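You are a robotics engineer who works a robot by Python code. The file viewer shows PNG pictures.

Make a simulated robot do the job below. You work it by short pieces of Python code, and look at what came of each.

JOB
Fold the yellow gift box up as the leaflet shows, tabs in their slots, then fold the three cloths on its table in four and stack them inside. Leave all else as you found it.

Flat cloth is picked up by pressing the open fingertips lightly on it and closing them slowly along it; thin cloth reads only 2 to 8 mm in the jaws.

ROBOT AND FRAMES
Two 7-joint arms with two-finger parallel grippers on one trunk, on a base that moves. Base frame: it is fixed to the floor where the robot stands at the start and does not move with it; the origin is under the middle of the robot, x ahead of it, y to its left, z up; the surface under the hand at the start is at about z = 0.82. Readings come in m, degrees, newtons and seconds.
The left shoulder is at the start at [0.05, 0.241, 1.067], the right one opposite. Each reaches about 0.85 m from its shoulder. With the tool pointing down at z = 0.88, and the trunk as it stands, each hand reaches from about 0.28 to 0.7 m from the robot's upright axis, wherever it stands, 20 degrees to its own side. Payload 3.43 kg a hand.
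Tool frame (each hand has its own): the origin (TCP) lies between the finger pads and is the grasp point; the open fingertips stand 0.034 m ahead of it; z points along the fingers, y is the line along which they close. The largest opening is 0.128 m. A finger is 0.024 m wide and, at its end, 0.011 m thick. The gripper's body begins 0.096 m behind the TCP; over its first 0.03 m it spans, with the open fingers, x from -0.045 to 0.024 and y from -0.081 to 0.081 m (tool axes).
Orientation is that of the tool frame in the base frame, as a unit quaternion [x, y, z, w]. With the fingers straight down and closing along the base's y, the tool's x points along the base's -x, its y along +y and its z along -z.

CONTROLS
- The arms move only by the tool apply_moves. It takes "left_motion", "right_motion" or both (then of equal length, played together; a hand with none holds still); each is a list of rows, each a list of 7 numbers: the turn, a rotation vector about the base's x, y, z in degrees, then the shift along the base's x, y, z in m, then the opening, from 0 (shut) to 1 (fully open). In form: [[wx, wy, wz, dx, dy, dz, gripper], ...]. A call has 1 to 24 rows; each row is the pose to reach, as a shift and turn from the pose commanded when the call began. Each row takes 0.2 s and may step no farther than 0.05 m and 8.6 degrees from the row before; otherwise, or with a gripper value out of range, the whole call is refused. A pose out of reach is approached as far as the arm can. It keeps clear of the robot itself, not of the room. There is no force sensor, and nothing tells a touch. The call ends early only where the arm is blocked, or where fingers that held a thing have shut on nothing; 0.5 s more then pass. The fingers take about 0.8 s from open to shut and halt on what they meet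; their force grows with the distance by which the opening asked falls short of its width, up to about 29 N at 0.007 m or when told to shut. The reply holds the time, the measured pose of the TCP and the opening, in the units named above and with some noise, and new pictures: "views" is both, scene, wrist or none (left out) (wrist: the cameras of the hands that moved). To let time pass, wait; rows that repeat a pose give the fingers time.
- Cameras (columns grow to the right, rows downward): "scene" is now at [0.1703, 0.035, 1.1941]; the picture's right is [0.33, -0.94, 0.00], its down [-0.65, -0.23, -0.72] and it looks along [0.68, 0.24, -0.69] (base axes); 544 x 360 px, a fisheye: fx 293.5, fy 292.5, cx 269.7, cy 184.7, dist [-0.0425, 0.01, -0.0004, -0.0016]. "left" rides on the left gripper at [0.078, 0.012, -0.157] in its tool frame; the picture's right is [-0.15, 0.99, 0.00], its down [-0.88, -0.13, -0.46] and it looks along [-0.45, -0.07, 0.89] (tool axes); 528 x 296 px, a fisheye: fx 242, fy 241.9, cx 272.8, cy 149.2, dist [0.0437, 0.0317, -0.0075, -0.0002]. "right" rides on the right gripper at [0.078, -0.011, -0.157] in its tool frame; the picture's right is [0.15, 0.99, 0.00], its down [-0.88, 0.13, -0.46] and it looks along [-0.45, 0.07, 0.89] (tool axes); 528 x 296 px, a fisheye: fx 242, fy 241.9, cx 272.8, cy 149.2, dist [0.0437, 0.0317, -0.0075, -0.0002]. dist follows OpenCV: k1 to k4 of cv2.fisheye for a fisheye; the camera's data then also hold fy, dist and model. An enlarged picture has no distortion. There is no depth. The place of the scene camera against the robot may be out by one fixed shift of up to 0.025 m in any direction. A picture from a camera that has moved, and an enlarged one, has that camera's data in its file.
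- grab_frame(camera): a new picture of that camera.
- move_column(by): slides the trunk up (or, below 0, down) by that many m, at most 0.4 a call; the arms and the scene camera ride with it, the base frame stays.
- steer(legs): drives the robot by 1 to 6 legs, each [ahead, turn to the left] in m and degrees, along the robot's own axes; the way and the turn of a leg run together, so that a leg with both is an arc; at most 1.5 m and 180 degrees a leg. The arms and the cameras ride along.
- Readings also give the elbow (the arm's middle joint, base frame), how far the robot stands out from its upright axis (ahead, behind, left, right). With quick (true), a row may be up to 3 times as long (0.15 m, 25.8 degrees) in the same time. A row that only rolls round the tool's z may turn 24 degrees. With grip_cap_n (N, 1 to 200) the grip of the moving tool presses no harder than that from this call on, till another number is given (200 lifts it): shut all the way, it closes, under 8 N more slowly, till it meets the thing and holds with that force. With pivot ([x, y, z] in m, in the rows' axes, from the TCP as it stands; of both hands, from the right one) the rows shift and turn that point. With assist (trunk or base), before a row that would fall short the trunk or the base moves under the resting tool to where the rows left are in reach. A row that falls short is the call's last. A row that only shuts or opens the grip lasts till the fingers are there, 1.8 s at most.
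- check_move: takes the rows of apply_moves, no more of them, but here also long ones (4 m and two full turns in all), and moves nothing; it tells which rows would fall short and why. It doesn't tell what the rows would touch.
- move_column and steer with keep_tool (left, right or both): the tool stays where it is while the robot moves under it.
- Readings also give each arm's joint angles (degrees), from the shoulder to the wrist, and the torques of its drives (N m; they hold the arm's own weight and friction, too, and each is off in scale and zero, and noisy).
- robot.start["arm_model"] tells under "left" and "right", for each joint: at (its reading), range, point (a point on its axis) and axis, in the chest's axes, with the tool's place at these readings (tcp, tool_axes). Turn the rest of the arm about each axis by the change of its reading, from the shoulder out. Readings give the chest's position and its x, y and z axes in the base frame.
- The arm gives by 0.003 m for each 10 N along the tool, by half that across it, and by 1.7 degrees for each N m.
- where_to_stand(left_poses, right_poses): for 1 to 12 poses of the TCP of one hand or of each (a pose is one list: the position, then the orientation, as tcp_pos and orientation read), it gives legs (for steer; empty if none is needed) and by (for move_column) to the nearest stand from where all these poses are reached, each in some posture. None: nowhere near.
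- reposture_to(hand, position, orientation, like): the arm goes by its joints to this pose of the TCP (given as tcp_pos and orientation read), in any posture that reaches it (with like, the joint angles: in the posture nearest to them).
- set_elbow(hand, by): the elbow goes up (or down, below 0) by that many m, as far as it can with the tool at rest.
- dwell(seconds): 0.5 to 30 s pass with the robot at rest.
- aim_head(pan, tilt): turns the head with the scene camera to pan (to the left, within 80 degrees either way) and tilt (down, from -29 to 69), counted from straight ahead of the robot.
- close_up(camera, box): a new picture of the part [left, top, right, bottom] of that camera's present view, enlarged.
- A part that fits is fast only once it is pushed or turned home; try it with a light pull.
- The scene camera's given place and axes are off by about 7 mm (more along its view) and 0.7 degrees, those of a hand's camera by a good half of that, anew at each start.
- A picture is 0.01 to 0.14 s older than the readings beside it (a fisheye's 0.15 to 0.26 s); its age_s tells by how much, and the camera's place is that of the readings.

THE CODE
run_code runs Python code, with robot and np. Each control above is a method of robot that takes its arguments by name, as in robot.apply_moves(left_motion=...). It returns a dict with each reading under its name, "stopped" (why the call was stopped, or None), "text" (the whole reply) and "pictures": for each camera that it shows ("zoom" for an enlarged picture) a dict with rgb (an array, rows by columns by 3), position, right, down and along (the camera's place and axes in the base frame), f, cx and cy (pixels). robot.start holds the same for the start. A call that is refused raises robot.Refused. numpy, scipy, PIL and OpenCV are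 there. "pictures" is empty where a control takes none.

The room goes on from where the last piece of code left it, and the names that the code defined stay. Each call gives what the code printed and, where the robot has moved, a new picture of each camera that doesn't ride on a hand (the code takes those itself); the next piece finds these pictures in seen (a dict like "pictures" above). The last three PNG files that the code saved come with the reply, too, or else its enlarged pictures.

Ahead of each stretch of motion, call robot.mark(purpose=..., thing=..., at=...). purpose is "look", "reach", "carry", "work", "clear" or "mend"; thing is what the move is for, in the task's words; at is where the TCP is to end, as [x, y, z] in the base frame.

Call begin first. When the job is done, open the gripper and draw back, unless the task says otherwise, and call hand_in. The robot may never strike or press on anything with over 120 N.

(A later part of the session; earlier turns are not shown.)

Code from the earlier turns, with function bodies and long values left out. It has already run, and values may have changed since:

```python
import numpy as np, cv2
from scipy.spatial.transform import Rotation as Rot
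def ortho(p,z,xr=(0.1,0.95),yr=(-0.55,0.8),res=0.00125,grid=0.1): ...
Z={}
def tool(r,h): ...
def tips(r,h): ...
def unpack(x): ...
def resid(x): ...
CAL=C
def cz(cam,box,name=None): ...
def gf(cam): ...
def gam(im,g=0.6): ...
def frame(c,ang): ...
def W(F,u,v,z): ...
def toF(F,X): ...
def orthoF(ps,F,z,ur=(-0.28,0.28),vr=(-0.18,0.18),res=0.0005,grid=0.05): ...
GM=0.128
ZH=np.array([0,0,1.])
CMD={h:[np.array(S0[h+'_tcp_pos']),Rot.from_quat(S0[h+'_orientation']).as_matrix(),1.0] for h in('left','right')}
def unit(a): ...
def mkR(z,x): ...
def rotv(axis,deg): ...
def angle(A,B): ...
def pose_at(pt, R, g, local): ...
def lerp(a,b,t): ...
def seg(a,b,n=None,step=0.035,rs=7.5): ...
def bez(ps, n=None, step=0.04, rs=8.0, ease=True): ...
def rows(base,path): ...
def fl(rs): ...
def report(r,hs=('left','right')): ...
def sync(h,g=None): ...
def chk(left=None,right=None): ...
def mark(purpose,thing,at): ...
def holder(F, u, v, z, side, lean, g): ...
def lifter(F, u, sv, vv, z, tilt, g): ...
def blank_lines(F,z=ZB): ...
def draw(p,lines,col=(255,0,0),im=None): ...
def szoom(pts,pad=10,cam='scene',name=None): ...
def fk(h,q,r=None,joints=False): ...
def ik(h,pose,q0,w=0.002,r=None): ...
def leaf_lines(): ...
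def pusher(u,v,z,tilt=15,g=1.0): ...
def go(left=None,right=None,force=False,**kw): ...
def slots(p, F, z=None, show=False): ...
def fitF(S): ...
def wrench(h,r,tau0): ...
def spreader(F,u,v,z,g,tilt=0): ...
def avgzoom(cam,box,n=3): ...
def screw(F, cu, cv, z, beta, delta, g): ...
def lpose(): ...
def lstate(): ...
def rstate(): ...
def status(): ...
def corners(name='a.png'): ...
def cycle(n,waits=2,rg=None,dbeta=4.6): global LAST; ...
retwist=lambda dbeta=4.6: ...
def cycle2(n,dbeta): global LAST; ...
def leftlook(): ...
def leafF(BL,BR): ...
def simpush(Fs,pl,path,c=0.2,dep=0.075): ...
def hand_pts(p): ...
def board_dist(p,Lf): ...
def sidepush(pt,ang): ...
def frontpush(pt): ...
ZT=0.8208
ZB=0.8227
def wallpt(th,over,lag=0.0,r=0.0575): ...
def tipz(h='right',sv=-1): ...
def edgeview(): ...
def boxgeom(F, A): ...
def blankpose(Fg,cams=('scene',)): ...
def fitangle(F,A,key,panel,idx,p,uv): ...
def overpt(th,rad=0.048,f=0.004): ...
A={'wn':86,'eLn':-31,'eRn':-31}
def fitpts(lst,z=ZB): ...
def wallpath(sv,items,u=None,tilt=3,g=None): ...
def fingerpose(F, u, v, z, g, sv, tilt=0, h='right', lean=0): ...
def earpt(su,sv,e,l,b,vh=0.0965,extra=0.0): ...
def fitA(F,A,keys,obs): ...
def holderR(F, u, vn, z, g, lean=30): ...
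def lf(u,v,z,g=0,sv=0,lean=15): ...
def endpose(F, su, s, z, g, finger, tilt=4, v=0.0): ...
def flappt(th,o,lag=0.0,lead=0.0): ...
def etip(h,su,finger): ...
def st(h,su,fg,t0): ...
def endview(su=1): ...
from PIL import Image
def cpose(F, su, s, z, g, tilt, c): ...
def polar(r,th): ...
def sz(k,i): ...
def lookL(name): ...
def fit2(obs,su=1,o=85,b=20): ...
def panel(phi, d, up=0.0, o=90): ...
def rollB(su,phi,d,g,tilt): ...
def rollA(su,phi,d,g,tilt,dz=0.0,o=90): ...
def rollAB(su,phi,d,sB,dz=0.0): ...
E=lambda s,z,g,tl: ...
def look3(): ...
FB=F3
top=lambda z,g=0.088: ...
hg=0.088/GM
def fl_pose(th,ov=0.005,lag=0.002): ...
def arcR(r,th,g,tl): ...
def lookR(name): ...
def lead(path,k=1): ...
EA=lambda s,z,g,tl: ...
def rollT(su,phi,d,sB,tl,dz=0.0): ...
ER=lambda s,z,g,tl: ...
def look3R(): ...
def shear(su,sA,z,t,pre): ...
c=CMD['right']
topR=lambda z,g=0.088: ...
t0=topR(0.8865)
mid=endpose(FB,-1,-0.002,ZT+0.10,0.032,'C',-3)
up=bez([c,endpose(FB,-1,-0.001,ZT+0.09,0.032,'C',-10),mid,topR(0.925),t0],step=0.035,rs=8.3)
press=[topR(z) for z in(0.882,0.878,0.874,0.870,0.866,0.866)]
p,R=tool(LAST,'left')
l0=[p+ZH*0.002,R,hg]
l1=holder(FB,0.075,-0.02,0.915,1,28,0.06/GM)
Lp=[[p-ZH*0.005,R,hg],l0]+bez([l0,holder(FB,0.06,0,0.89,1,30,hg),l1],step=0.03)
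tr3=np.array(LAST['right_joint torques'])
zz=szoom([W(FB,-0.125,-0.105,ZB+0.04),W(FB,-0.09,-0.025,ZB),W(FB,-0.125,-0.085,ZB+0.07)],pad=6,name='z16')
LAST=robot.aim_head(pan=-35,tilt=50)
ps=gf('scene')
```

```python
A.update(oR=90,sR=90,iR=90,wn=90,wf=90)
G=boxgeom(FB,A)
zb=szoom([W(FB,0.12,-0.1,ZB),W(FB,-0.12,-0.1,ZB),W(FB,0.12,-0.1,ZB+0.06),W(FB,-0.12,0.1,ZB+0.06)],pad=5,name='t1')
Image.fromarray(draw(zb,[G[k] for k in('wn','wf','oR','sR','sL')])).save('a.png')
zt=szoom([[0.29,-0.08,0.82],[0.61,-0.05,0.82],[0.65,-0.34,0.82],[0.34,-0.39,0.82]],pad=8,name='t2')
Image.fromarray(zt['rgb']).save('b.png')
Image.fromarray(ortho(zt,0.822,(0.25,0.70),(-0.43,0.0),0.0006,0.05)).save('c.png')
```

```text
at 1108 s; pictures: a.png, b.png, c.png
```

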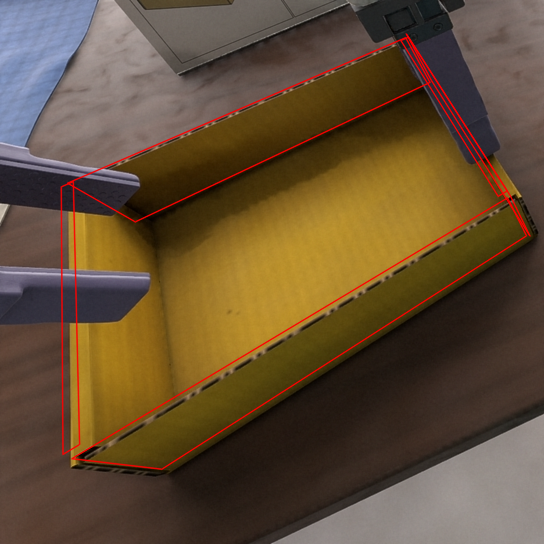

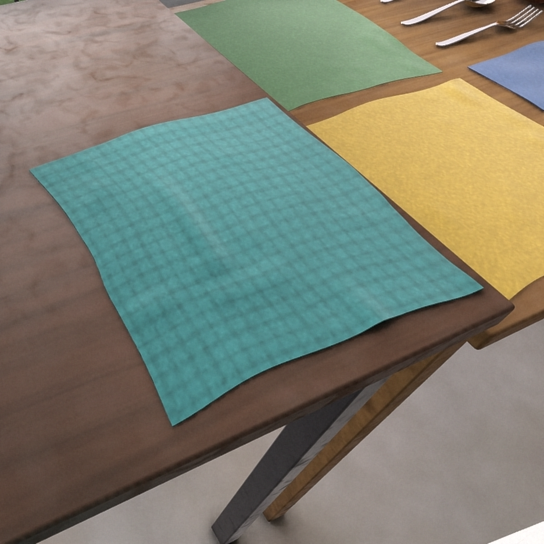

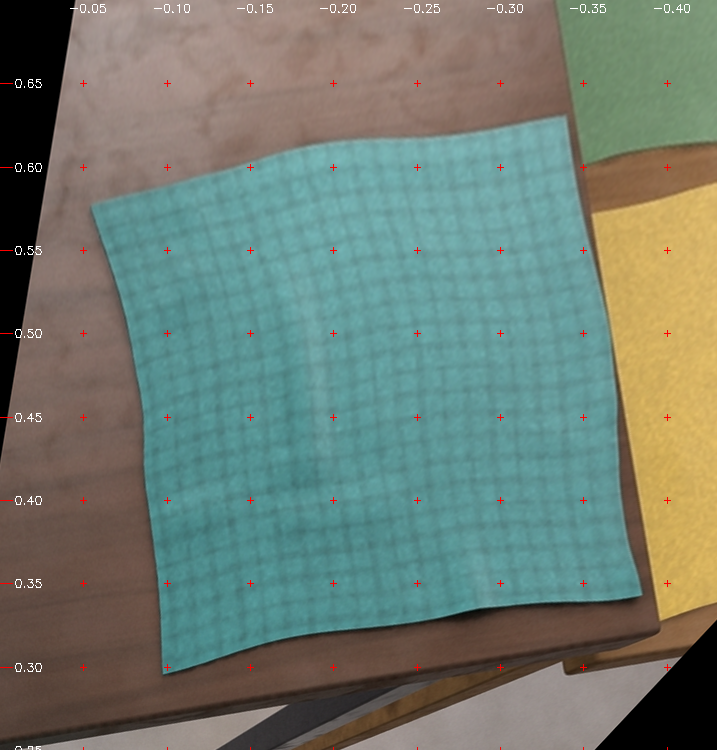

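```python
FT=frame((0.471,-0.221),8.7)
G0=0.055/GM
aL=holder(FT,0.088,0,0.845,1,20,G0); aR=holder(FT,-0.088,0,0.845,-1,20,G0)
p,R=tool(LAST,'right'); r0=[p+ZH*0.002,R,CMD['right'][2]]
Rp=[[p-ZH*0.006,R,r0[2]],r0]+bez([r0,[p+ZH*0.05,R,r0[2]],holder(FT,-0.06,0,0.93,-1,18,G0),aR],step=0.04)
Lp=bez([CMD['left'],holder(FB,-0.12,-0.02,0.94,1,24,G0),holder(FT,0.11,0,0.95,1,20,G0),aL],step=0.04)
n=max(len(Rp),len(Lp)+3); Lp=[CMD['left']]*(n-len(Lp))+Lp; Rp=Rp+[Rp[-1]]*(n-len(Rp)); print(n)
def boxclear(q):
    t=np.array([toF(FB,x) for x in hand_pts(q)]); m=(np.abs(t[:,0])<0.135)&(np.abs(t[:,1])<0.115)
    return round(t[m,2].min(),3) if m.any() else None
from scipy.spatial.distance import cdist
for a,b in zip(Lp,Rp): print(a[0].round(3),b[0].round(3),boxclear(a),boxclear(b),cdist(hand_pts(a),hand_pts(b)).min().round(3))
print(robot.check_move(left_motion=fl(rows(CMD['left'],Lp)),right_motion=fl(rows(CMD['right'],Rp)))['text'])
# the later lift and lay-down
seq=[(0.088,0,0.82),(0.088,0,0.98),(0.088+0.04,-0.06,0.93),(0.088+0.04,-0.12,0.83)]
print(robot.check_move(left_motion=fl(rows(CMD['left'],[holder(FT,u,v,z,1,20,0) for u,v,z in seq])),right_motion=fl(rows(CMD['right'],[holder(FT,u-0.176,v,z,-1,20,0) for u,v,z in seq])))['text'])
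```

```text
16
[0.348 0.278 0.951] [0.443 0.108 0.909] 0.915 0.875 0.069
[0.348 0.278 0.951] [0.443 0.108 0.917] 0.915 0.883 0.067
[0.348 0.278 0.951] [0.444 0.095 0.931] 0.915 0.897 0.078
[0.356 0.259 0.953] [0.447 0.06  0.942] 0.918 1.084 0.093
[0.37  0.223 0.958] [0.451 0.023 0.947] 0.922 1.093 0.093
[0.383 0.187 0.961] [ 0.455 -0.014  0.949] 0.926 None 0.094
[0.395 0.15  0.965] [ 0.458 -0.051  0.95 ] 0.929 None 0.094
[0.406 0.113 0.967] [ 0.462 -0.088  0.949] 0.931 None 0.095
[0.416 0.076 0.967] [ 0.465 -0.125  0.947] 0.931 None 0.095
[0.425 0.039 0.967] [ 0.469 -0.162  0.943] 1.008 None 0.096
[0.433 0.002 0.964] [ 0.473 -0.198  0.937] 1.085 None 0.097
[ 0.441 -0.036  0.957] [ 0.476 -0.234  0.928] 1.162 None 0.099
[ 0.448 -0.072  0.946] [ 0.48  -0.269  0.916] None None 0.1
[ 0.453 -0.105  0.927] [ 0.483 -0.3    0.895] None None 0.1
[ 0.457 -0.128  0.897] [ 0.484 -0.308  0.881] None None 0.082
[ 0.458 -0.134  0.881] [ 0.484 -0.308  0.881] None None 0.075
left hand would fall short: row 14, 15, 16 (row 14: the arm would meet the robot's body; short by 0.016 m and 1.0 degrees; no clear posture reaches the last pose from here; it does with the tool turned by [-9.0, -11.0, 4.0] degrees about the base axes; with assist the robot looks for a place from which the rows are in reach)
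left hand would fall short: row 1, 2, 3 (row 1: the arm would meet the robot's body; short by 0.036 m and 1.0 degrees; another posture of the arm reaches the last pose; with assist the robot looks for a place from which the rows are in reach)
at 1108 s; pictures: scene
```

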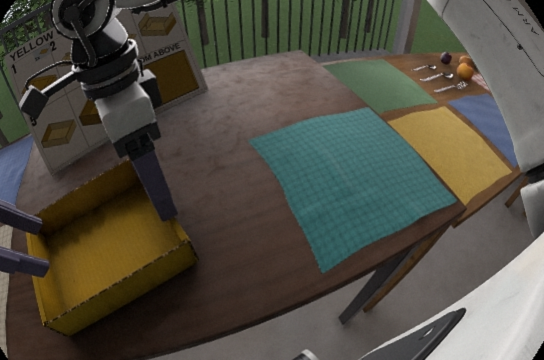

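```python
def base(): return LAST['robot x, y, heading']
def virt(q,stand):
    # the pose q as it would lie relative to the robot if the robot stood at stand=(x,y,heading)
    b=base(); Rz=Rot.from_euler('z',b[2]-stand[2],degrees=True).as_matrix()
    return [Rz@(q[0]-np.array([stand[0],stand[1],0]))+np.array([b[0],b[1],0]),Rz@q[1],q[2]]
def vchk(stand,left=None,right=None):
    a={h+'_motion':fl(rows(CMD[h],[virt(q,stand) for q in p])) for h,p in(('left',left),('right',right)) if p}
    return robot.check_move(**a)['text'][:330]
seq=[(0.088,0,0.93),(0.088,0,0.82),(0.088,0,0.98),(0.088+0.04,-0.06,0.93),(0.088+0.04,-0.12,0.83),(0.088+0.04,-0.12,0.9)]
for hd in(0,-6,-12,-18):
    stand=(0,-0.005,hd)
    Ls=[holder(FT,u,v,z,1,20,0) for u,v,z in seq]; Rs=[holder(FT,u-0.176,v,z,-1,20,0) for u,v,z in seq]
    print(hd,vchk(stand,Ls,Rs))
    pk=lambda F,u,v,z: [W(F,u,v,z+0.034),mkR(-ZH,F['v']),0]
    one=[pk(FT,0.04,-0.05,0.9),pk(FT,0.04,-0.05,0.82),pk(FT,0.04,-0.05,1.03),pk(FB,0.07,0,1.03),pk(FB,0.07,0,0.95),pk(FB,-0.06,0,0.84)]
    away=holder(FT,-0.2,0,1.0,-1,20,0)
    print('   L',vchk(stand,one,[away]*6))
    print('   R',vchk(stand,[CMD['left']]*6,one))
```

```text
0 every row is in reach
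   L left hand would fall short: row 1, 2, 3, 4 (row 1: the arm would meet the robot's body; short by 0.024 m and 7.0 degrees; another posture of the arm reaches the last pose; with assist the robot looks for a place from which the rows are in reach)
   R right hand would fall short: row 4, 5, 6 (row 4: the arm would meet the robot's body; short by 0.14 m and 4.0 degrees; no clear posture reaches the last pose from here; it does with the base 0.1 m ahead and 0.0 to the left; it does with the tool turned by [11.0, 10.0, 0.0] degrees about the base axes; with assist the robot looks
-6 every row is in reach
   L left hand would fall short: row 3 (row 3: the arm would meet the robot's body; short by 0.084 m and 0.0 degrees; another posture of the arm reaches the last pose; with assist the robot looks for a place from which the rows are in reach)
   R right hand would fall short: row 4, 5, 6 (row 4: the arm would meet the robot's body; short by 0.194 m and 6.0 degrees; no clear posture reaches the last pose from here; it does with the tool turned by [19.0, 23.0, 0.0] degrees about the base axes; with assist the robot looks for a place from which the rows are in reach)
-12 every row is in reach
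   L every row is in reach
   R right hand would fall short: row 4, 5, 6 (row 4: the arm would meet the robot's body; short by 0.232 m and 7.0 degrees; no clear posture reaches the last pose from here; with assist the robot looks for a place from which the rows are in reach)
-18 every row is in reach
   L left hand would fall short: row 4, 5 (row 4: joint 1, 6 at its end (1 is at the shoulder); short by 0.025 m and 1.0 degrees; another posture of the arm reaches the last pose; with assist the robot looks for a place from which the rows are in reach)
right hand would fall short: row 1, 2, 3, 4, 5, 6 (row 1: joint 6 at its end (1 i
   R right hand would fall short: row 4, 5, 6 (row 4: the arm would meet the robot's body; short by 0.275 m and 8.0 degrees; no clear posture reaches the last pose from here; with assist the robot looks for a place from which the rows are in reach)
at 1108 s; pictures: scene
```

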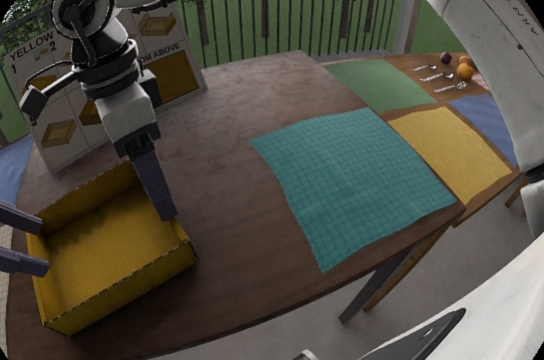

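```python
p,R=tool(LAST,'right'); g=CMD['right'][2]
r1=holder(FB,-0.125,0,0.925,-1,8,0.07/GM)
Rp=[[p-ZH*0.005,R,g],[p+ZH*0.004,R,g]]+bez([[p+ZH*0.004,R,g],[p+ZH*0.03,R,g],r1],step=0.025)
mark('clear','right end wall of the gift box',r1[0])
go(right=Rp,quiet=True)
mark('reach','teal cloth',aR[0])
LAST=robot.steer(legs=[[0,-32]]); print(LAST['stopped'],base())
LAST=robot.aim_head(pan=-5,tilt=50); sync('left'); sync('right'); report(LAST)
zb=szoom([W(FB,0.12,-0.1,ZB),W(FB,-0.12,-0.1,ZB),W(FB,0.12,-0.1,ZB+0.06),W(FB,-0.12,0.1,ZB+0.06)],pad=5,name='t1')
Image.fromarray(draw(zb,[G[k] for k in('wn','wf','oR','sR','sL')])).save('a.png')
zt=szoom([[0.29,-0.08,0.82],[0.61,-0.05,0.82],[0.65,-0.34,0.82],[0.34,-0.39,0.82]],pad=8,name='t2')
Image.fromarray(ortho(zt,0.822,(0.25,0.70),(-0.43,0.0),0.0006,0.05)).save('c.png')
```

```text
None [0.0021, -0.0009, -10.4]
left tcp [0.4416 0.0624 0.9503] err mm [0. 0. 0.] deg 0.0 gap 0.0612 q [89.4, 54.4, -72.0, 111.0, -70.5, 82.1, -28.2]
right tcp [ 0.4362 -0.1364  0.9595] err mm [0. 0. 0.] deg 0.0 gap 0.0697 q [118.0, 24.1, -104.5, 92.3, -60.7, 80.2, -29.5]
at 1113 s; pictures: scene, a.png, c.png
```

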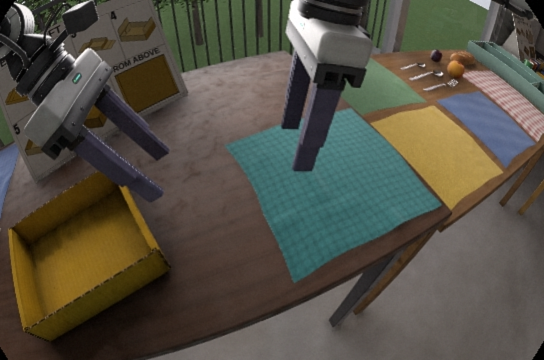

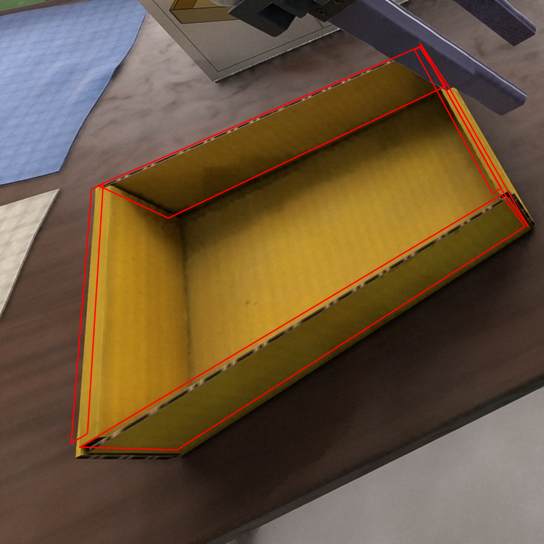

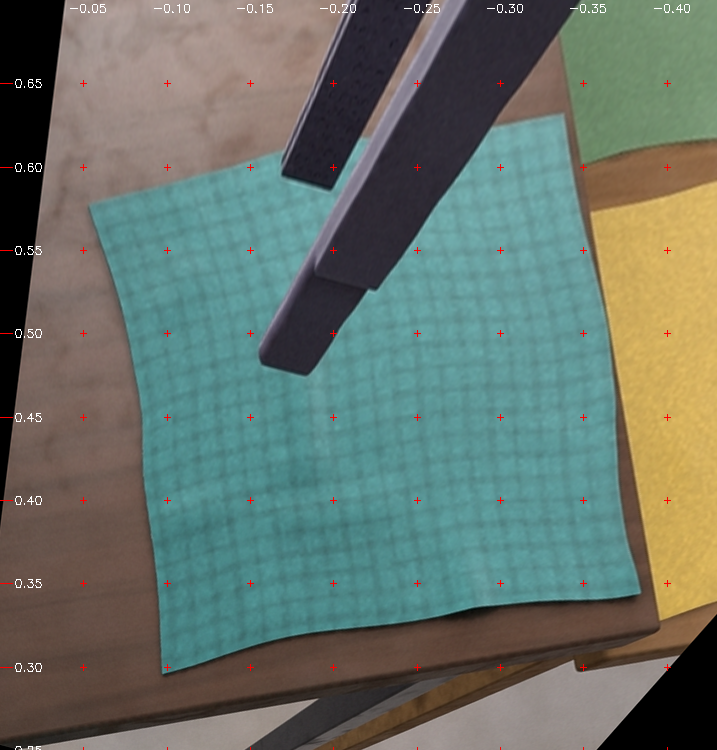

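```python
Rp=bez([CMD['right'],holder(FT,-0.075,0,0.92,-1,18,G0),aR],step=0.04)
Lp=bez([CMD['left'],holder(FT,0.11,0,0.93,1,21,G0),aL],step=0.04)
n=max(len(Rp),len(Lp)); Rp=bez([CMD['right'],holder(FT,-0.075,0,0.92,-1,18,G0),aR],n,step=0.04); Lp=bez([CMD['left'],holder(FT,0.11,0,0.93,1,21,G0),aL],n,step=0.04)
print([ (boxclear(a),cdist(hand_pts(a),hand_pts(b)).min().round(3)) for a,b in zip(Lp,Rp)])
go(left=Lp,right=Rp)
pl=gf('left'); pr=gf('right'); Z['t3l']=pl; Z['t3r']=pr
Image.fromarray(np.vstack([pl['rgb'],pr['rgb']])).resize((1056,1184)).save('a.png')
Image.fromarray(np.hstack([ortho(p_,0.822,(0.25,0.70),(-0.43,0.0),0.0008,0.05) for p_ in(pl,pr)])).save('b.png')
```

```text
[(np.float64(0.991), np.float64(0.086)), (np.float64(1.02), np.float64(0.084)), (np.float64(1.069), np.float64(0.081)), (None, np.float64(0.078)), (None, np.float64(0.077)), (None, np.float64(0.076)), (None, np.float64(0.075))]
t 1114.8
left tcp [ 0.4576 -0.1336  0.881 ] err mm [-0.   0.1 -0.1] deg 0.14 gap 0.0552 q [91.3, 16.7, -85.6, 91.8, -90.0, 74.8, 4.3]
right tcp [ 0.4844 -0.3081  0.8807] err mm [ 0.   0.2 -0.4] deg 0.14 gap 0.055 q [102.0, 41.1, -103.9, 73.7, -60.1, 83.1, -79.6]
at 1115 s; pictures: scene, a.png, b.png
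```

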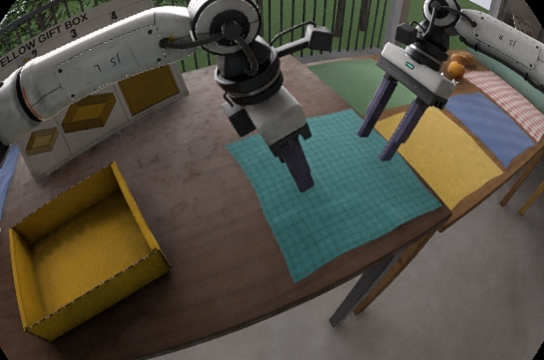

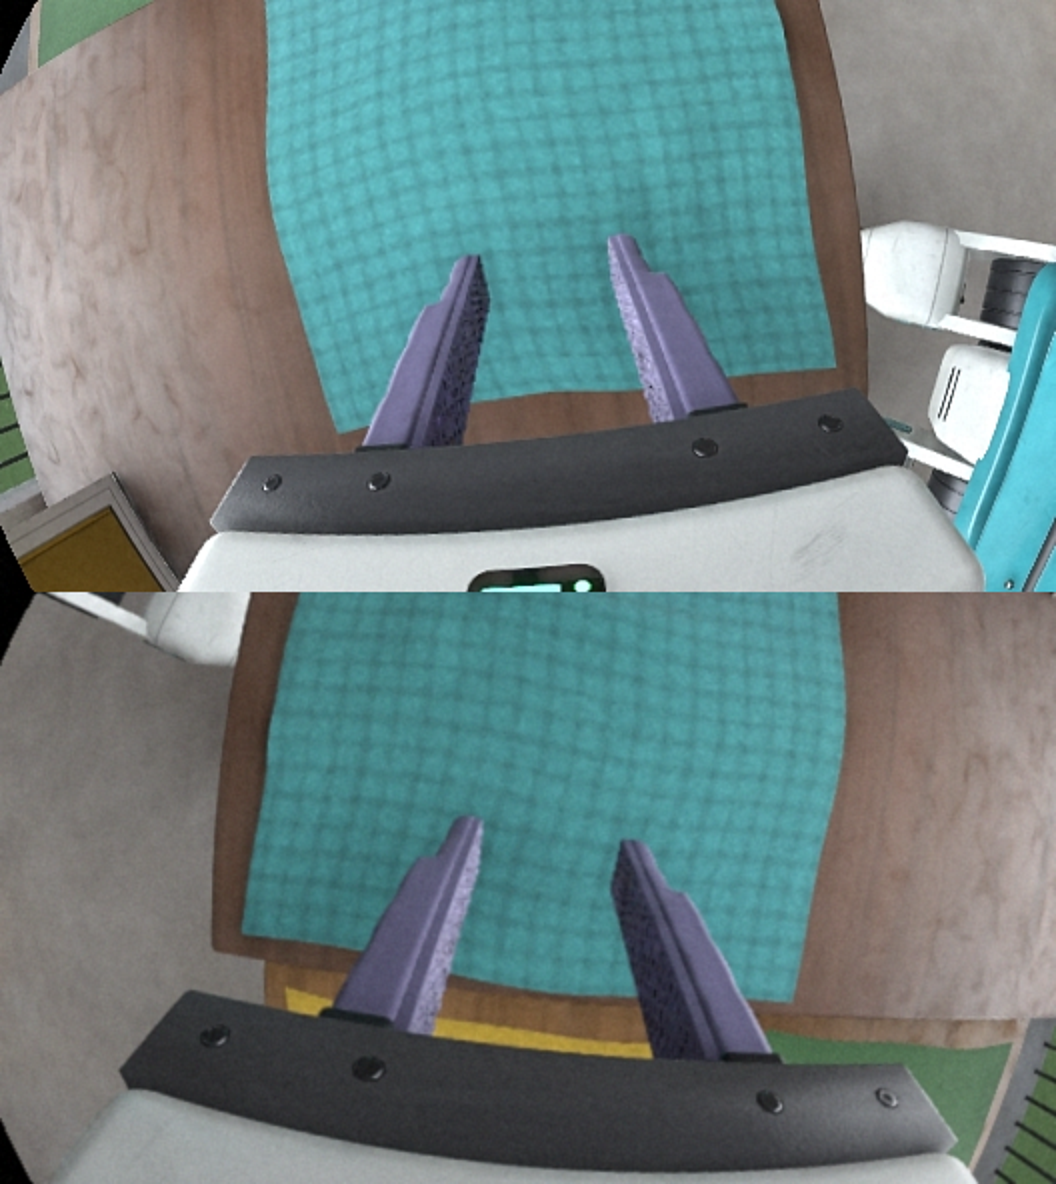

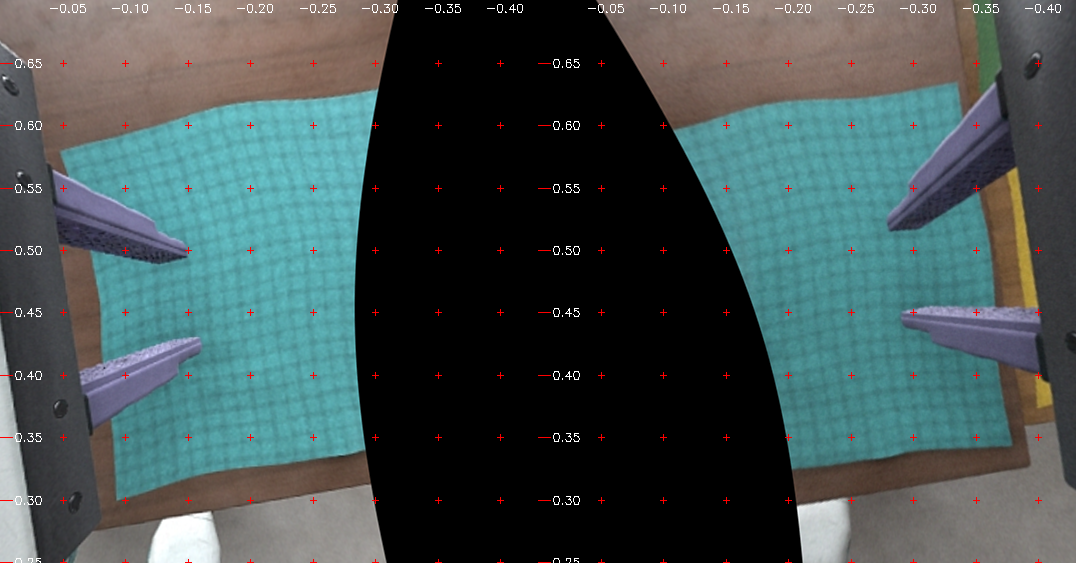

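```python
def two(F,du,v,z,g,u0=0.0,lean=20): return holder(F,u0+du,v,z,1,lean,g/GM),holder(F,u0-du,v,z,-1,lean,g/GM)
def go2(pairs,**kw): return go(left=[p[0] for p in pairs],right=[p[1] for p in pairs],**kw)
def tipz(h):
    p,R=tool(LAST,h); return round(min((p+R@np.array([sx*0.012,0,0.034]))[2] for sx in(-1,1))-ZT,4)
def cst(): print({h:(tipz(h),LAST[h+'_finger_gap']) for h in('left','right')})
def wr(name='a.png'):
    pl=gf('left'); pr=gf('right'); Image.fromarray(np.vstack([pl['rgb'],pr['rgb']])).resize((792,888)).save(name); return pl,pr
zc=ZT-0.001
mark('reach','teal cloth',two(FT,0.088,0,zc,0.055)[0][0])
go2([two(FT,0.088,0,z,0.055) for z in(0.831,0.823,zc)],quiet=True); cst()
mark('work','teal cloth',two(FT,0.088,0,zc,0.055)[0][0])
go2([two(FT,0.088,0,zc,g) for g in(0.049,0.042,0.035,0.028,0.021,0.014,0.007,0,0,0,0)],quiet=True); cst()
wr()
zt=szoom([[0.29,-0.08,0.82],[0.61,-0.05,0.82],[0.65,-0.34,0.82],[0.34,-0.39,0.82]],pad=8,name='t2'); Image.fromarray(zt['rgb']).save('b.png')
```

```text
{'left': (np.float64(0.0003), 0.0552), 'right': (np.float64(0.0009), 0.055)}
{'left': (np.float64(0.0003), 0.003), 'right': (np.float64(0.001), 0.0023)}
at 1127 s; pictures: scene, a.png, b.png
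```

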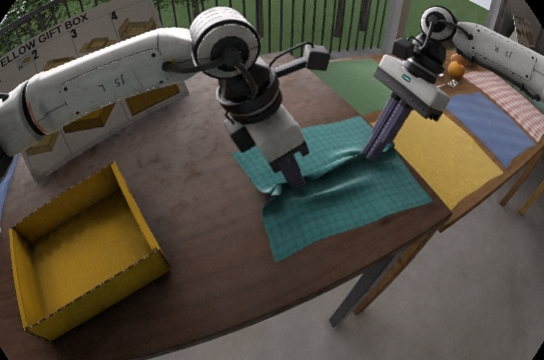

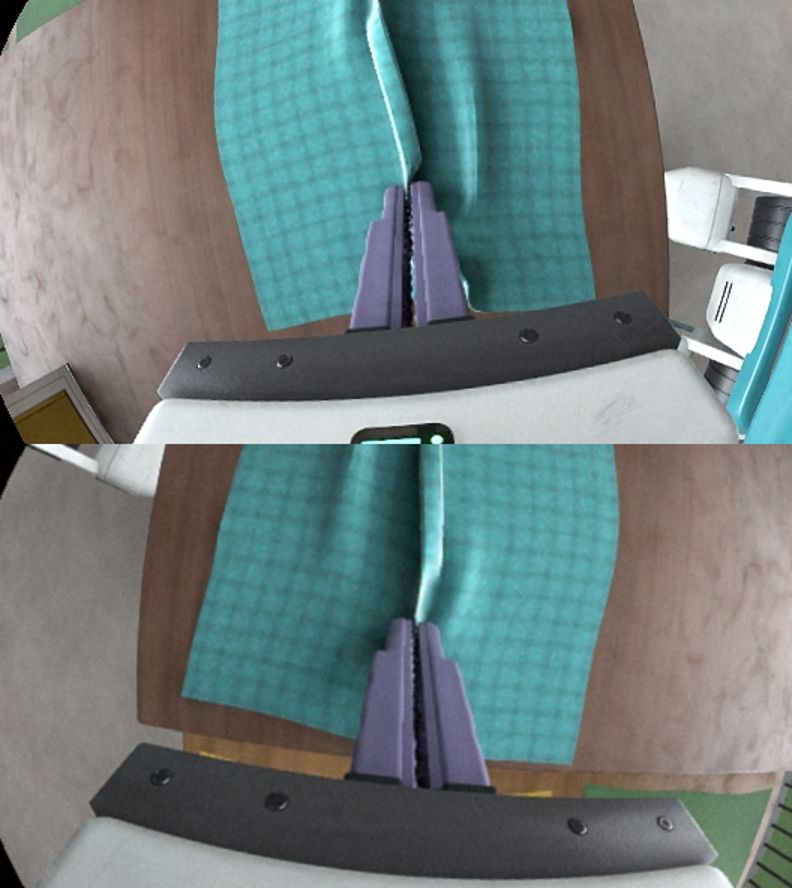

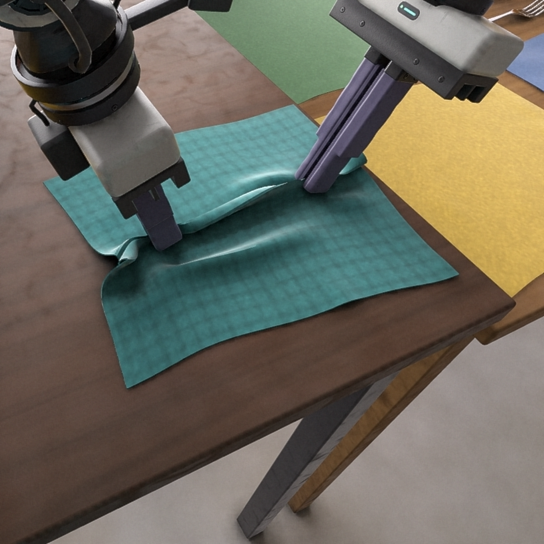

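```python
mark('work','teal cloth',two(FT,0.088,0,0.965,0)[0][0])
zs=[0.824,0.834,0.85,0.87,0.89,0.91,0.93,0.947,0.959,0.965,0.965]
us=np.interp(zs,[0.82,0.88,0.965],[0,0.005,0.04])
go2([two(FT,0.088,0,z,0,u0=u) for z,u in zip(zs,us)],quiet=True); cst()
wr()
zt=szoom([[0.33,-0.02,0.82],[0.47,0.0,0.97],[0.52,-0.36,0.97],[0.38,-0.37,0.82]],pad=8,name='t2'); Image.fromarray(zt['rgb']).save('b.png')
```

```text
{'left': (np.float64(0.1449), 0.003), 'right': (np.float64(0.1444), 0.0023)}
at 1131 s; pictures: scene, a.png, b.png
```

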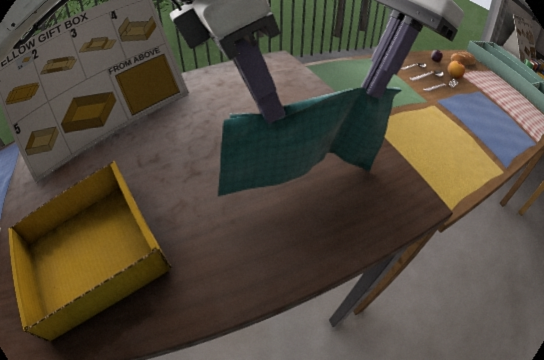

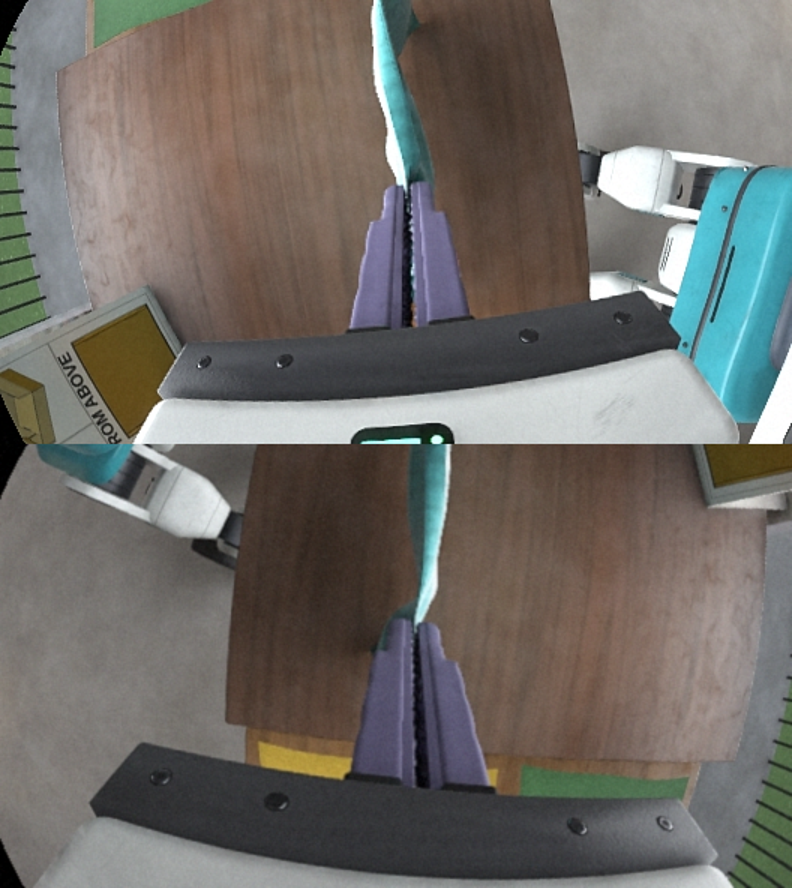

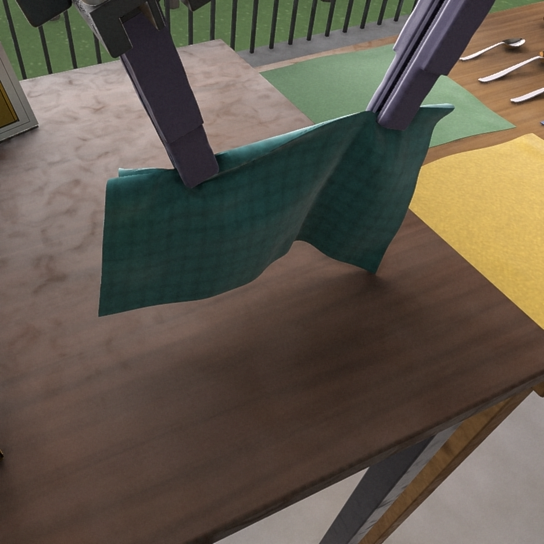

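```python
pts=[(0.05,0.012,0.965),(0.065,0.032,0.965),(0.08,0.044,0.962),(0.088,0.042,0.955),(0.09,0.03,0.945),(0.09,0.013,0.934),(0.09,-0.005,0.921),(0.09,-0.023,0.906),(0.09,-0.041,0.890),(0.09,-0.059,0.873),(0.09,-0.076,0.857),(0.09,-0.092,0.843),(0.09,-0.105,0.834),(0.09,-0.114,0.830),(0.09,-0.117,0.829),(0.09,-0.117,0.829)]
pr_=[two(FT,0.089,v,z,0,u0=u) for u,v,z in pts]
pk=lambda F,u,v,z: [W(F,u,v,z+0.034),mkR(-ZH,F['v']),0]
one=[pk(FT,0.09,-0.07,0.9),pk(FT,0.09,-0.07,0.82),pk(FT,0.09,-0.07,1.0),pk(FB,0.07,0,1.03),pk(FB,0.07,0,0.95),pk(FB,-0.06,0,0.84)]
print(vchk(base(),one,[holder(FT,-0.2,0,1.0,-1,20,0)]*6))
mark('work','teal cloth',pr_[-1][0][0])
go2(pr_,quiet=True); cst()
wr()
zt=szoom([[0.29,0.02,0.82],[0.52,0.04,0.82],[0.55,-0.32,0.82],[0.32,-0.34,0.82]],pad=8,name='t2'); Image.fromarray(zt['rgb']).save('b.png')
```

```text
every row is in reach
{'left': (np.float64(0.0088), 0.003), 'right': (np.float64(0.0087), 0.0023)}
at 1135 s; pictures: scene, a.png, b.png
```

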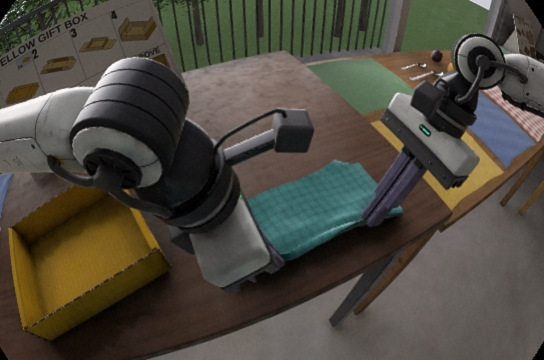

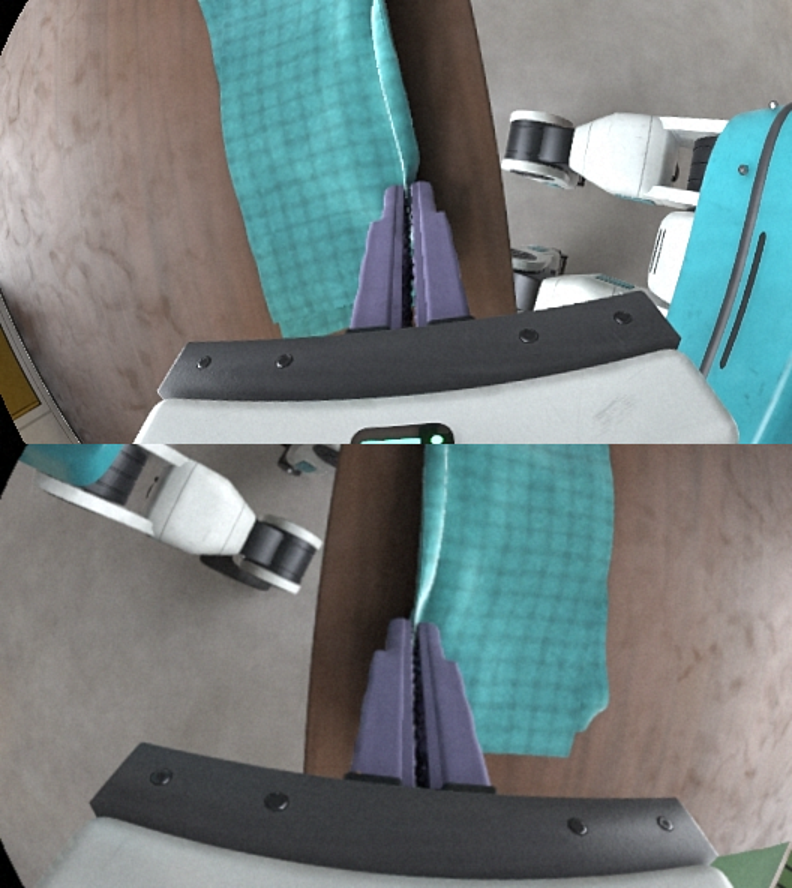

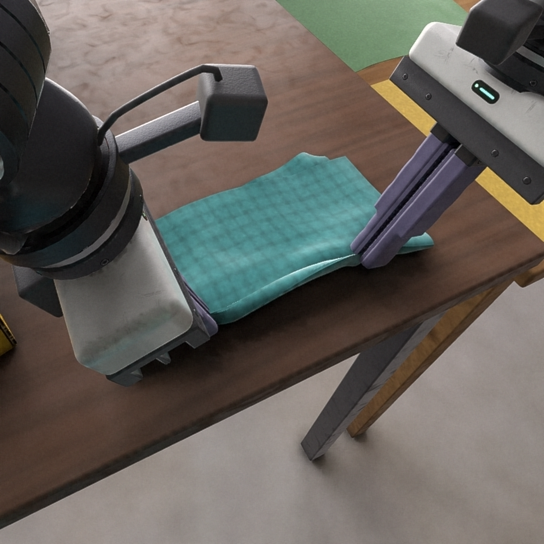

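```python
zz=cz('right',[350,130,430,215],'t4'); Image.fromarray(zz['rgb']).save('a.png')
zz=szoom([[0.46,-0.2,0.82],[0.52,-0.2,0.82],[0.52,-0.29,0.82],[0.45,-0.29,0.82]],pad=4,name='t5'); Image.fromarray(zz['rgb']).save('b.png')
pl=gf('left'); pr=gf('right')
Image.fromarray(np.hstack([ortho(p_,0.823,(0.27,0.55),(-0.33,0.06),0.0007,0.05) for p_ in(pl,pr)])).save('c.png')
```

```text
at 1135 s; pictures: a.png, b.png, c.png
```

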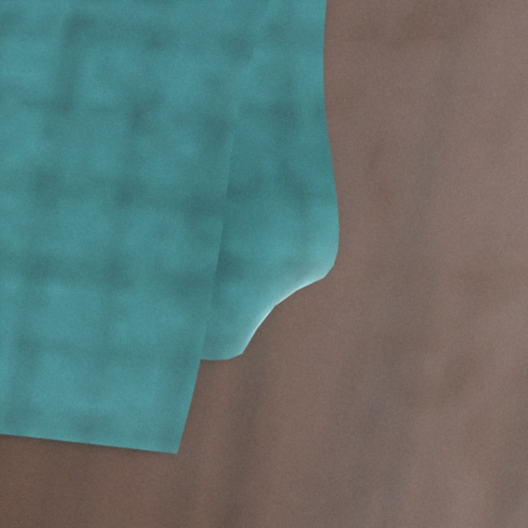

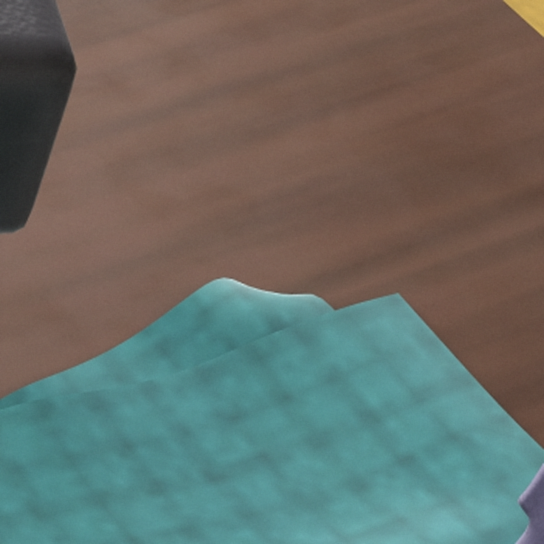

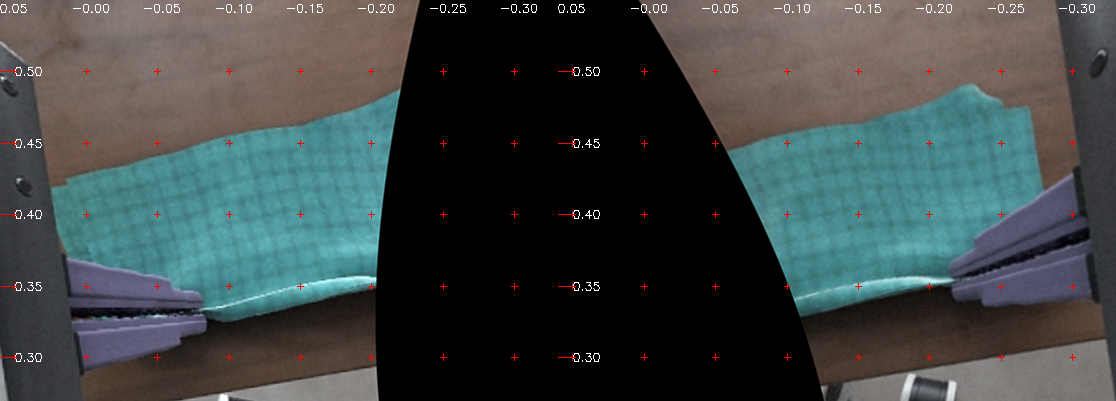

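```python
def pk(F,u,v,z,g=0.0,tilt=0.0):
    # jaws along u, camera on the far side; (u,v,z) between the fingertips; tilt>0 leans the hand toward +u
    a=np.radians(tilt); return pose_at(W(F,u,v,z),mkR(-np.cos(a)*ZH-np.sin(a)*F['u'],F['v']),g/GM,[0,0,0.034])
o=two(FT,0.089,-0.119,0.831,0.032,u0=0.09); o2=two(FT,0.092,-0.122,0.838,0.034,u0=0.09)
up_=two(FT,0.105,-0.122,0.90,0.034,u0=0.09)
aL=pk(FT,0.09,-0.065,0.875,0.055)
Lp=[o[0],o[0],o2[0]]+bez([o2[0],up_[0],pk(FT,0.11,-0.08,0.92,0.05),aL],step=0.035,rs=8.4)
pR=holder(FT,-0.11,-0.09,0.97,-1,10,0.055/GM)
Rp=[o[1],o[1],o2[1]]+bez([o2[1],up_[1],pR],9,step=0.035)
n=max(len(Lp),len(Rp)); Rp+= [Rp[-1]]*(n-len(Rp))
print([(round(hand_pts(a)[:,2].min(),3),cdist(hand_pts(a),hand_pts(b)).min().round(3)) for a,b in zip(Lp,Rp)])
mark('clear','teal cloth',aL[0])
go(left=Lp,right=Rp); cst()
pl=gf('left'); Z['t6']=pl; Image.fromarray(pl['rgb']).resize((1056,592)).save('a.png')
Image.fromarray(ortho(pl,0.823,(0.27,0.55),(-0.33,0.06),0.0005,0.05)).save('c.png')
```

```text
[(np.float64(0.831), np.float64(0.077)), (np.float64(0.831), np.float64(0.077)), (np.float64(0.838), np.float64(0.083)), (np.float64(0.855), np.float64(0.085)), (np.float64(0.87), np.float64(0.081)), (np.float64(0.879), np.float64(0.082)), (np.float64(0.885), np.float64(0.081)), (np.float64(0.889), np.float64(0.082)), (np.float64(0.893), np.float64(0.087)), (np.float64(0.895), np.float64(0.09)), (np.float64(0.897), np.float64(0.099)), (np.float64(0.897), np.float64(0.105)), (np.float64(0.896), np.float64(0.107)), (np.float64(0.894), np.float64(0.099)), (np.float64(0.886), np.float64(0.076)), (np.float64(0.875), np.float64(0.067))]
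t 1138.5
left tcp [ 0.393  -0.1421  0.909 ] err mm [-0.1 -0.2  0. ] deg 0.31 gap 0.0559 q [101.1, 0.6, -89.2, 82.9, -79.0, 92.5, 101.5]
right tcp [ 0.3976 -0.3374  1.0059] err mm [-0.2  0.1  0.3] deg 0.27 gap 0.0561 q [120.4, 52.0, -101.5, 92.3, -61.7, 98.2, -67.2]
{'left': (np.float64(0.0542), 0.0559), 'right': (np.float64(0.1496), 0.0561)}
at 1139 s; pictures: scene, a.png, c.png
```

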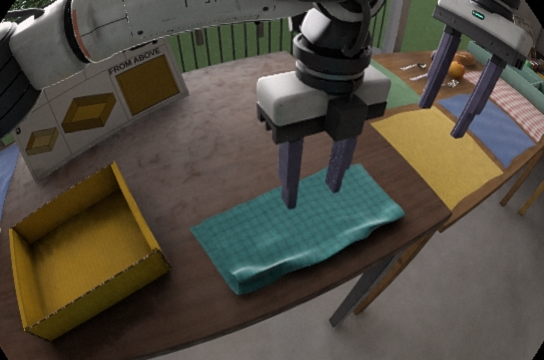

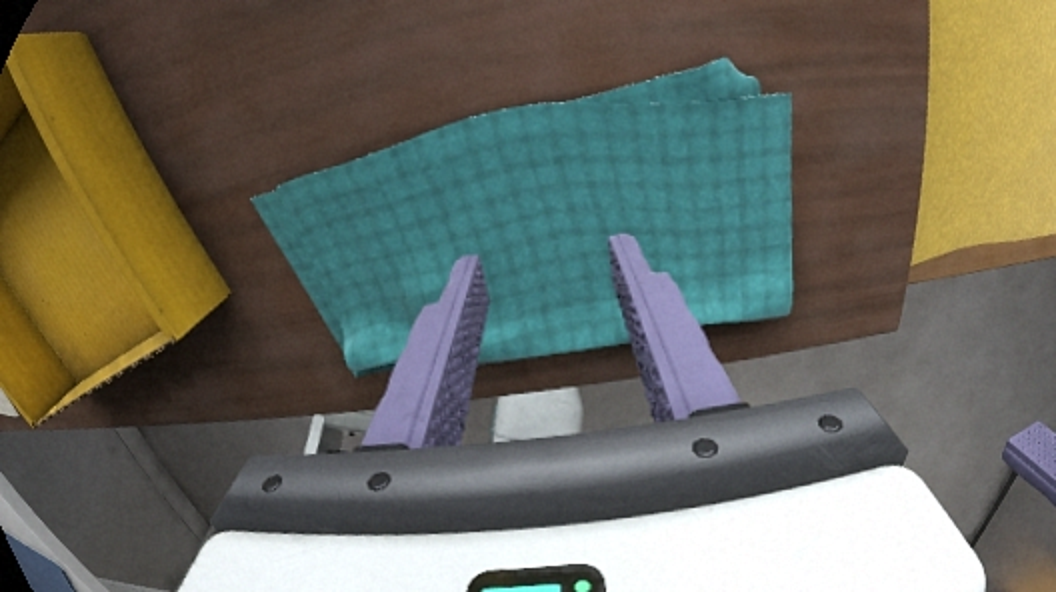

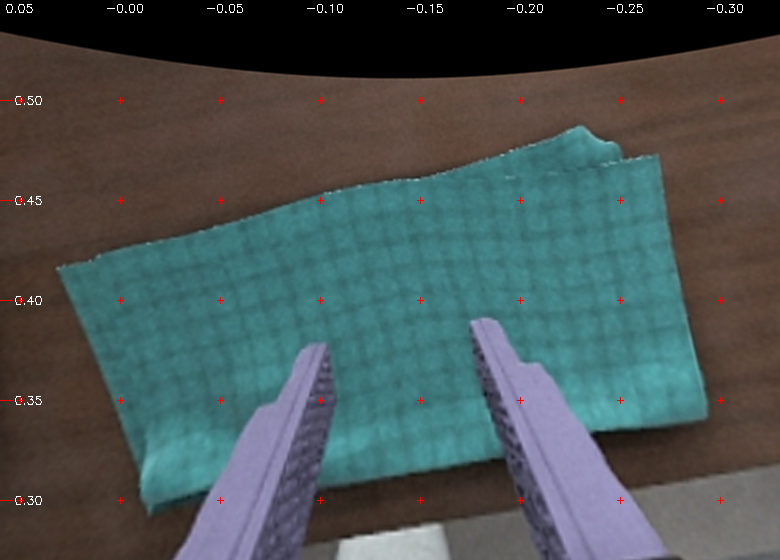

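```python
FS=frame((0.388,-0.139),11.6)
mark('reach','teal cloth',pk(FS,0,0,ZT)[0])
go(left=bez([CMD['left'],pk(FS,0,0,0.85,0.055),pk(FS,0,0,0.826,0.055)],4)+[pk(FS,0,0,ZT-0.0015,0.055)],quiet=True); cst()
t_=LAST['t']
mark('work','teal cloth',pk(FS,0,0,ZT)[0])
gs=(0.050,0.045,0.040,0.035,0.030,0.025,0.020,0.015,0.010,0.005,0,0,0,0)
go(left=[pk(FS,0,0,ZT-0.0015+0.00012*(i+1),g) for i,g in enumerate(gs)],quiet=True); cst(); print(LAST['t']-t_)
pl=gf('left'); Image.fromarray(pl['rgb']).resize((1056,592)).save('a.png')
zt=szoom([[0.29,0.02,0.82],[0.48,0.04,0.82],[0.51,-0.30,0.82],[0.32,-0.31,0.82]],pad=4,name='t2'); Image.fromarray(zt['rgb']).save('b.png')
```

```text
{'left': (np.float64(0.0011), 0.0531), 'right': (np.float64(0.1496), 0.0561)}
{'left': (np.float64(0.0013), 0.0124), 'right': (np.float64(0.1497), 0.0561)}
5.399999999999864
at 1146 s; pictures: scene, a.png, b.png
```

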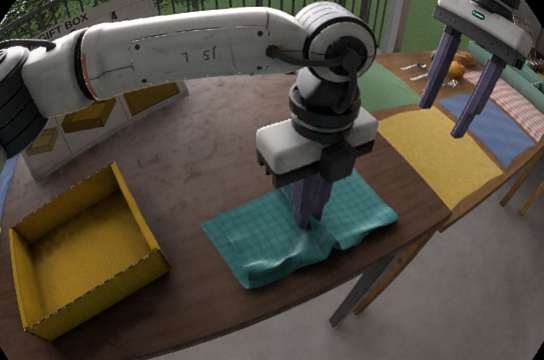

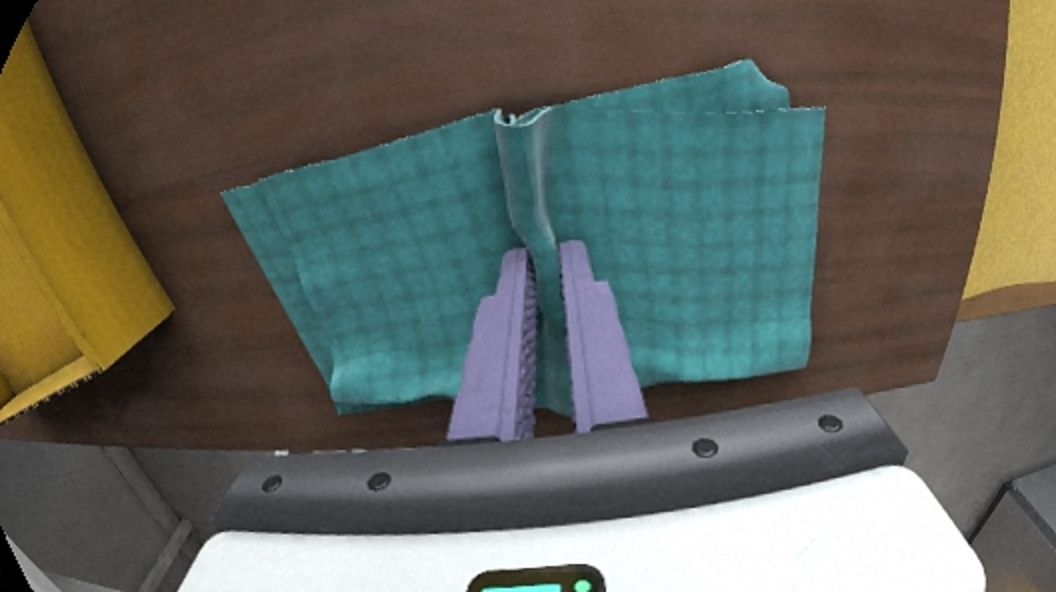

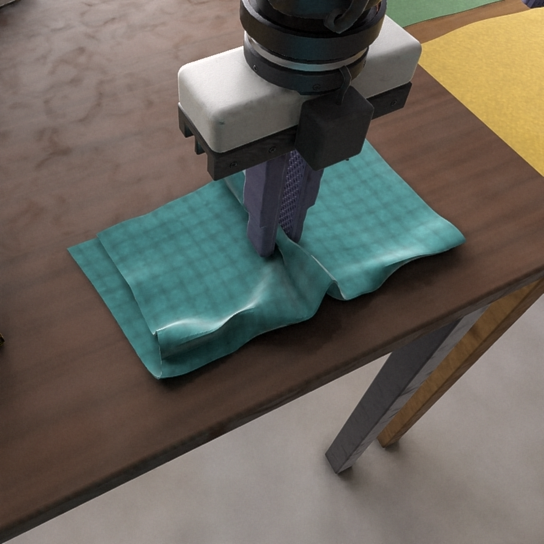

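```python
zs=[0.824,0.834,0.85,0.872,0.897,0.924,0.952,0.98,1.005,1.025,1.038,1.042,1.042]
us=np.interp(zs,[0.82,0.93,1.042],[0,0.0,0.06]); vs=np.interp(zs,[0.82,0.9,1.042],[0,0.0,0.045])
path=[pk(FS,u,v,z) for u,v,z in zip(us,vs,zs)]
mark('carry','teal cloth',path[-1][0])
go(left=path,quiet=True); cst()
pl=gf('left'); Image.fromarray(pl['rgb']).resize((1056,592)).save('a.png')
p_=tool(LAST,'left')[0]
zt=szoom([p_+[0.1,0.05,-0.02],p_+[-0.09,-0.05,-0.03],p_+[-0.09,0.06,-0.22],p_+[0.09,-0.06,-0.22]],pad=4,name='t2'); Image.fromarray(zt['rgb']).save('b.png')
Image.fromarray(gf('right')['rgb']).resize((1056,592)).save('c.png')
```

```text
{'left': (np.float64(0.2215), 0.012), 'right': (np.float64(0.1496), 0.0561)}
at 1150 s; pictures: scene, a.png, b.png, c.png
```

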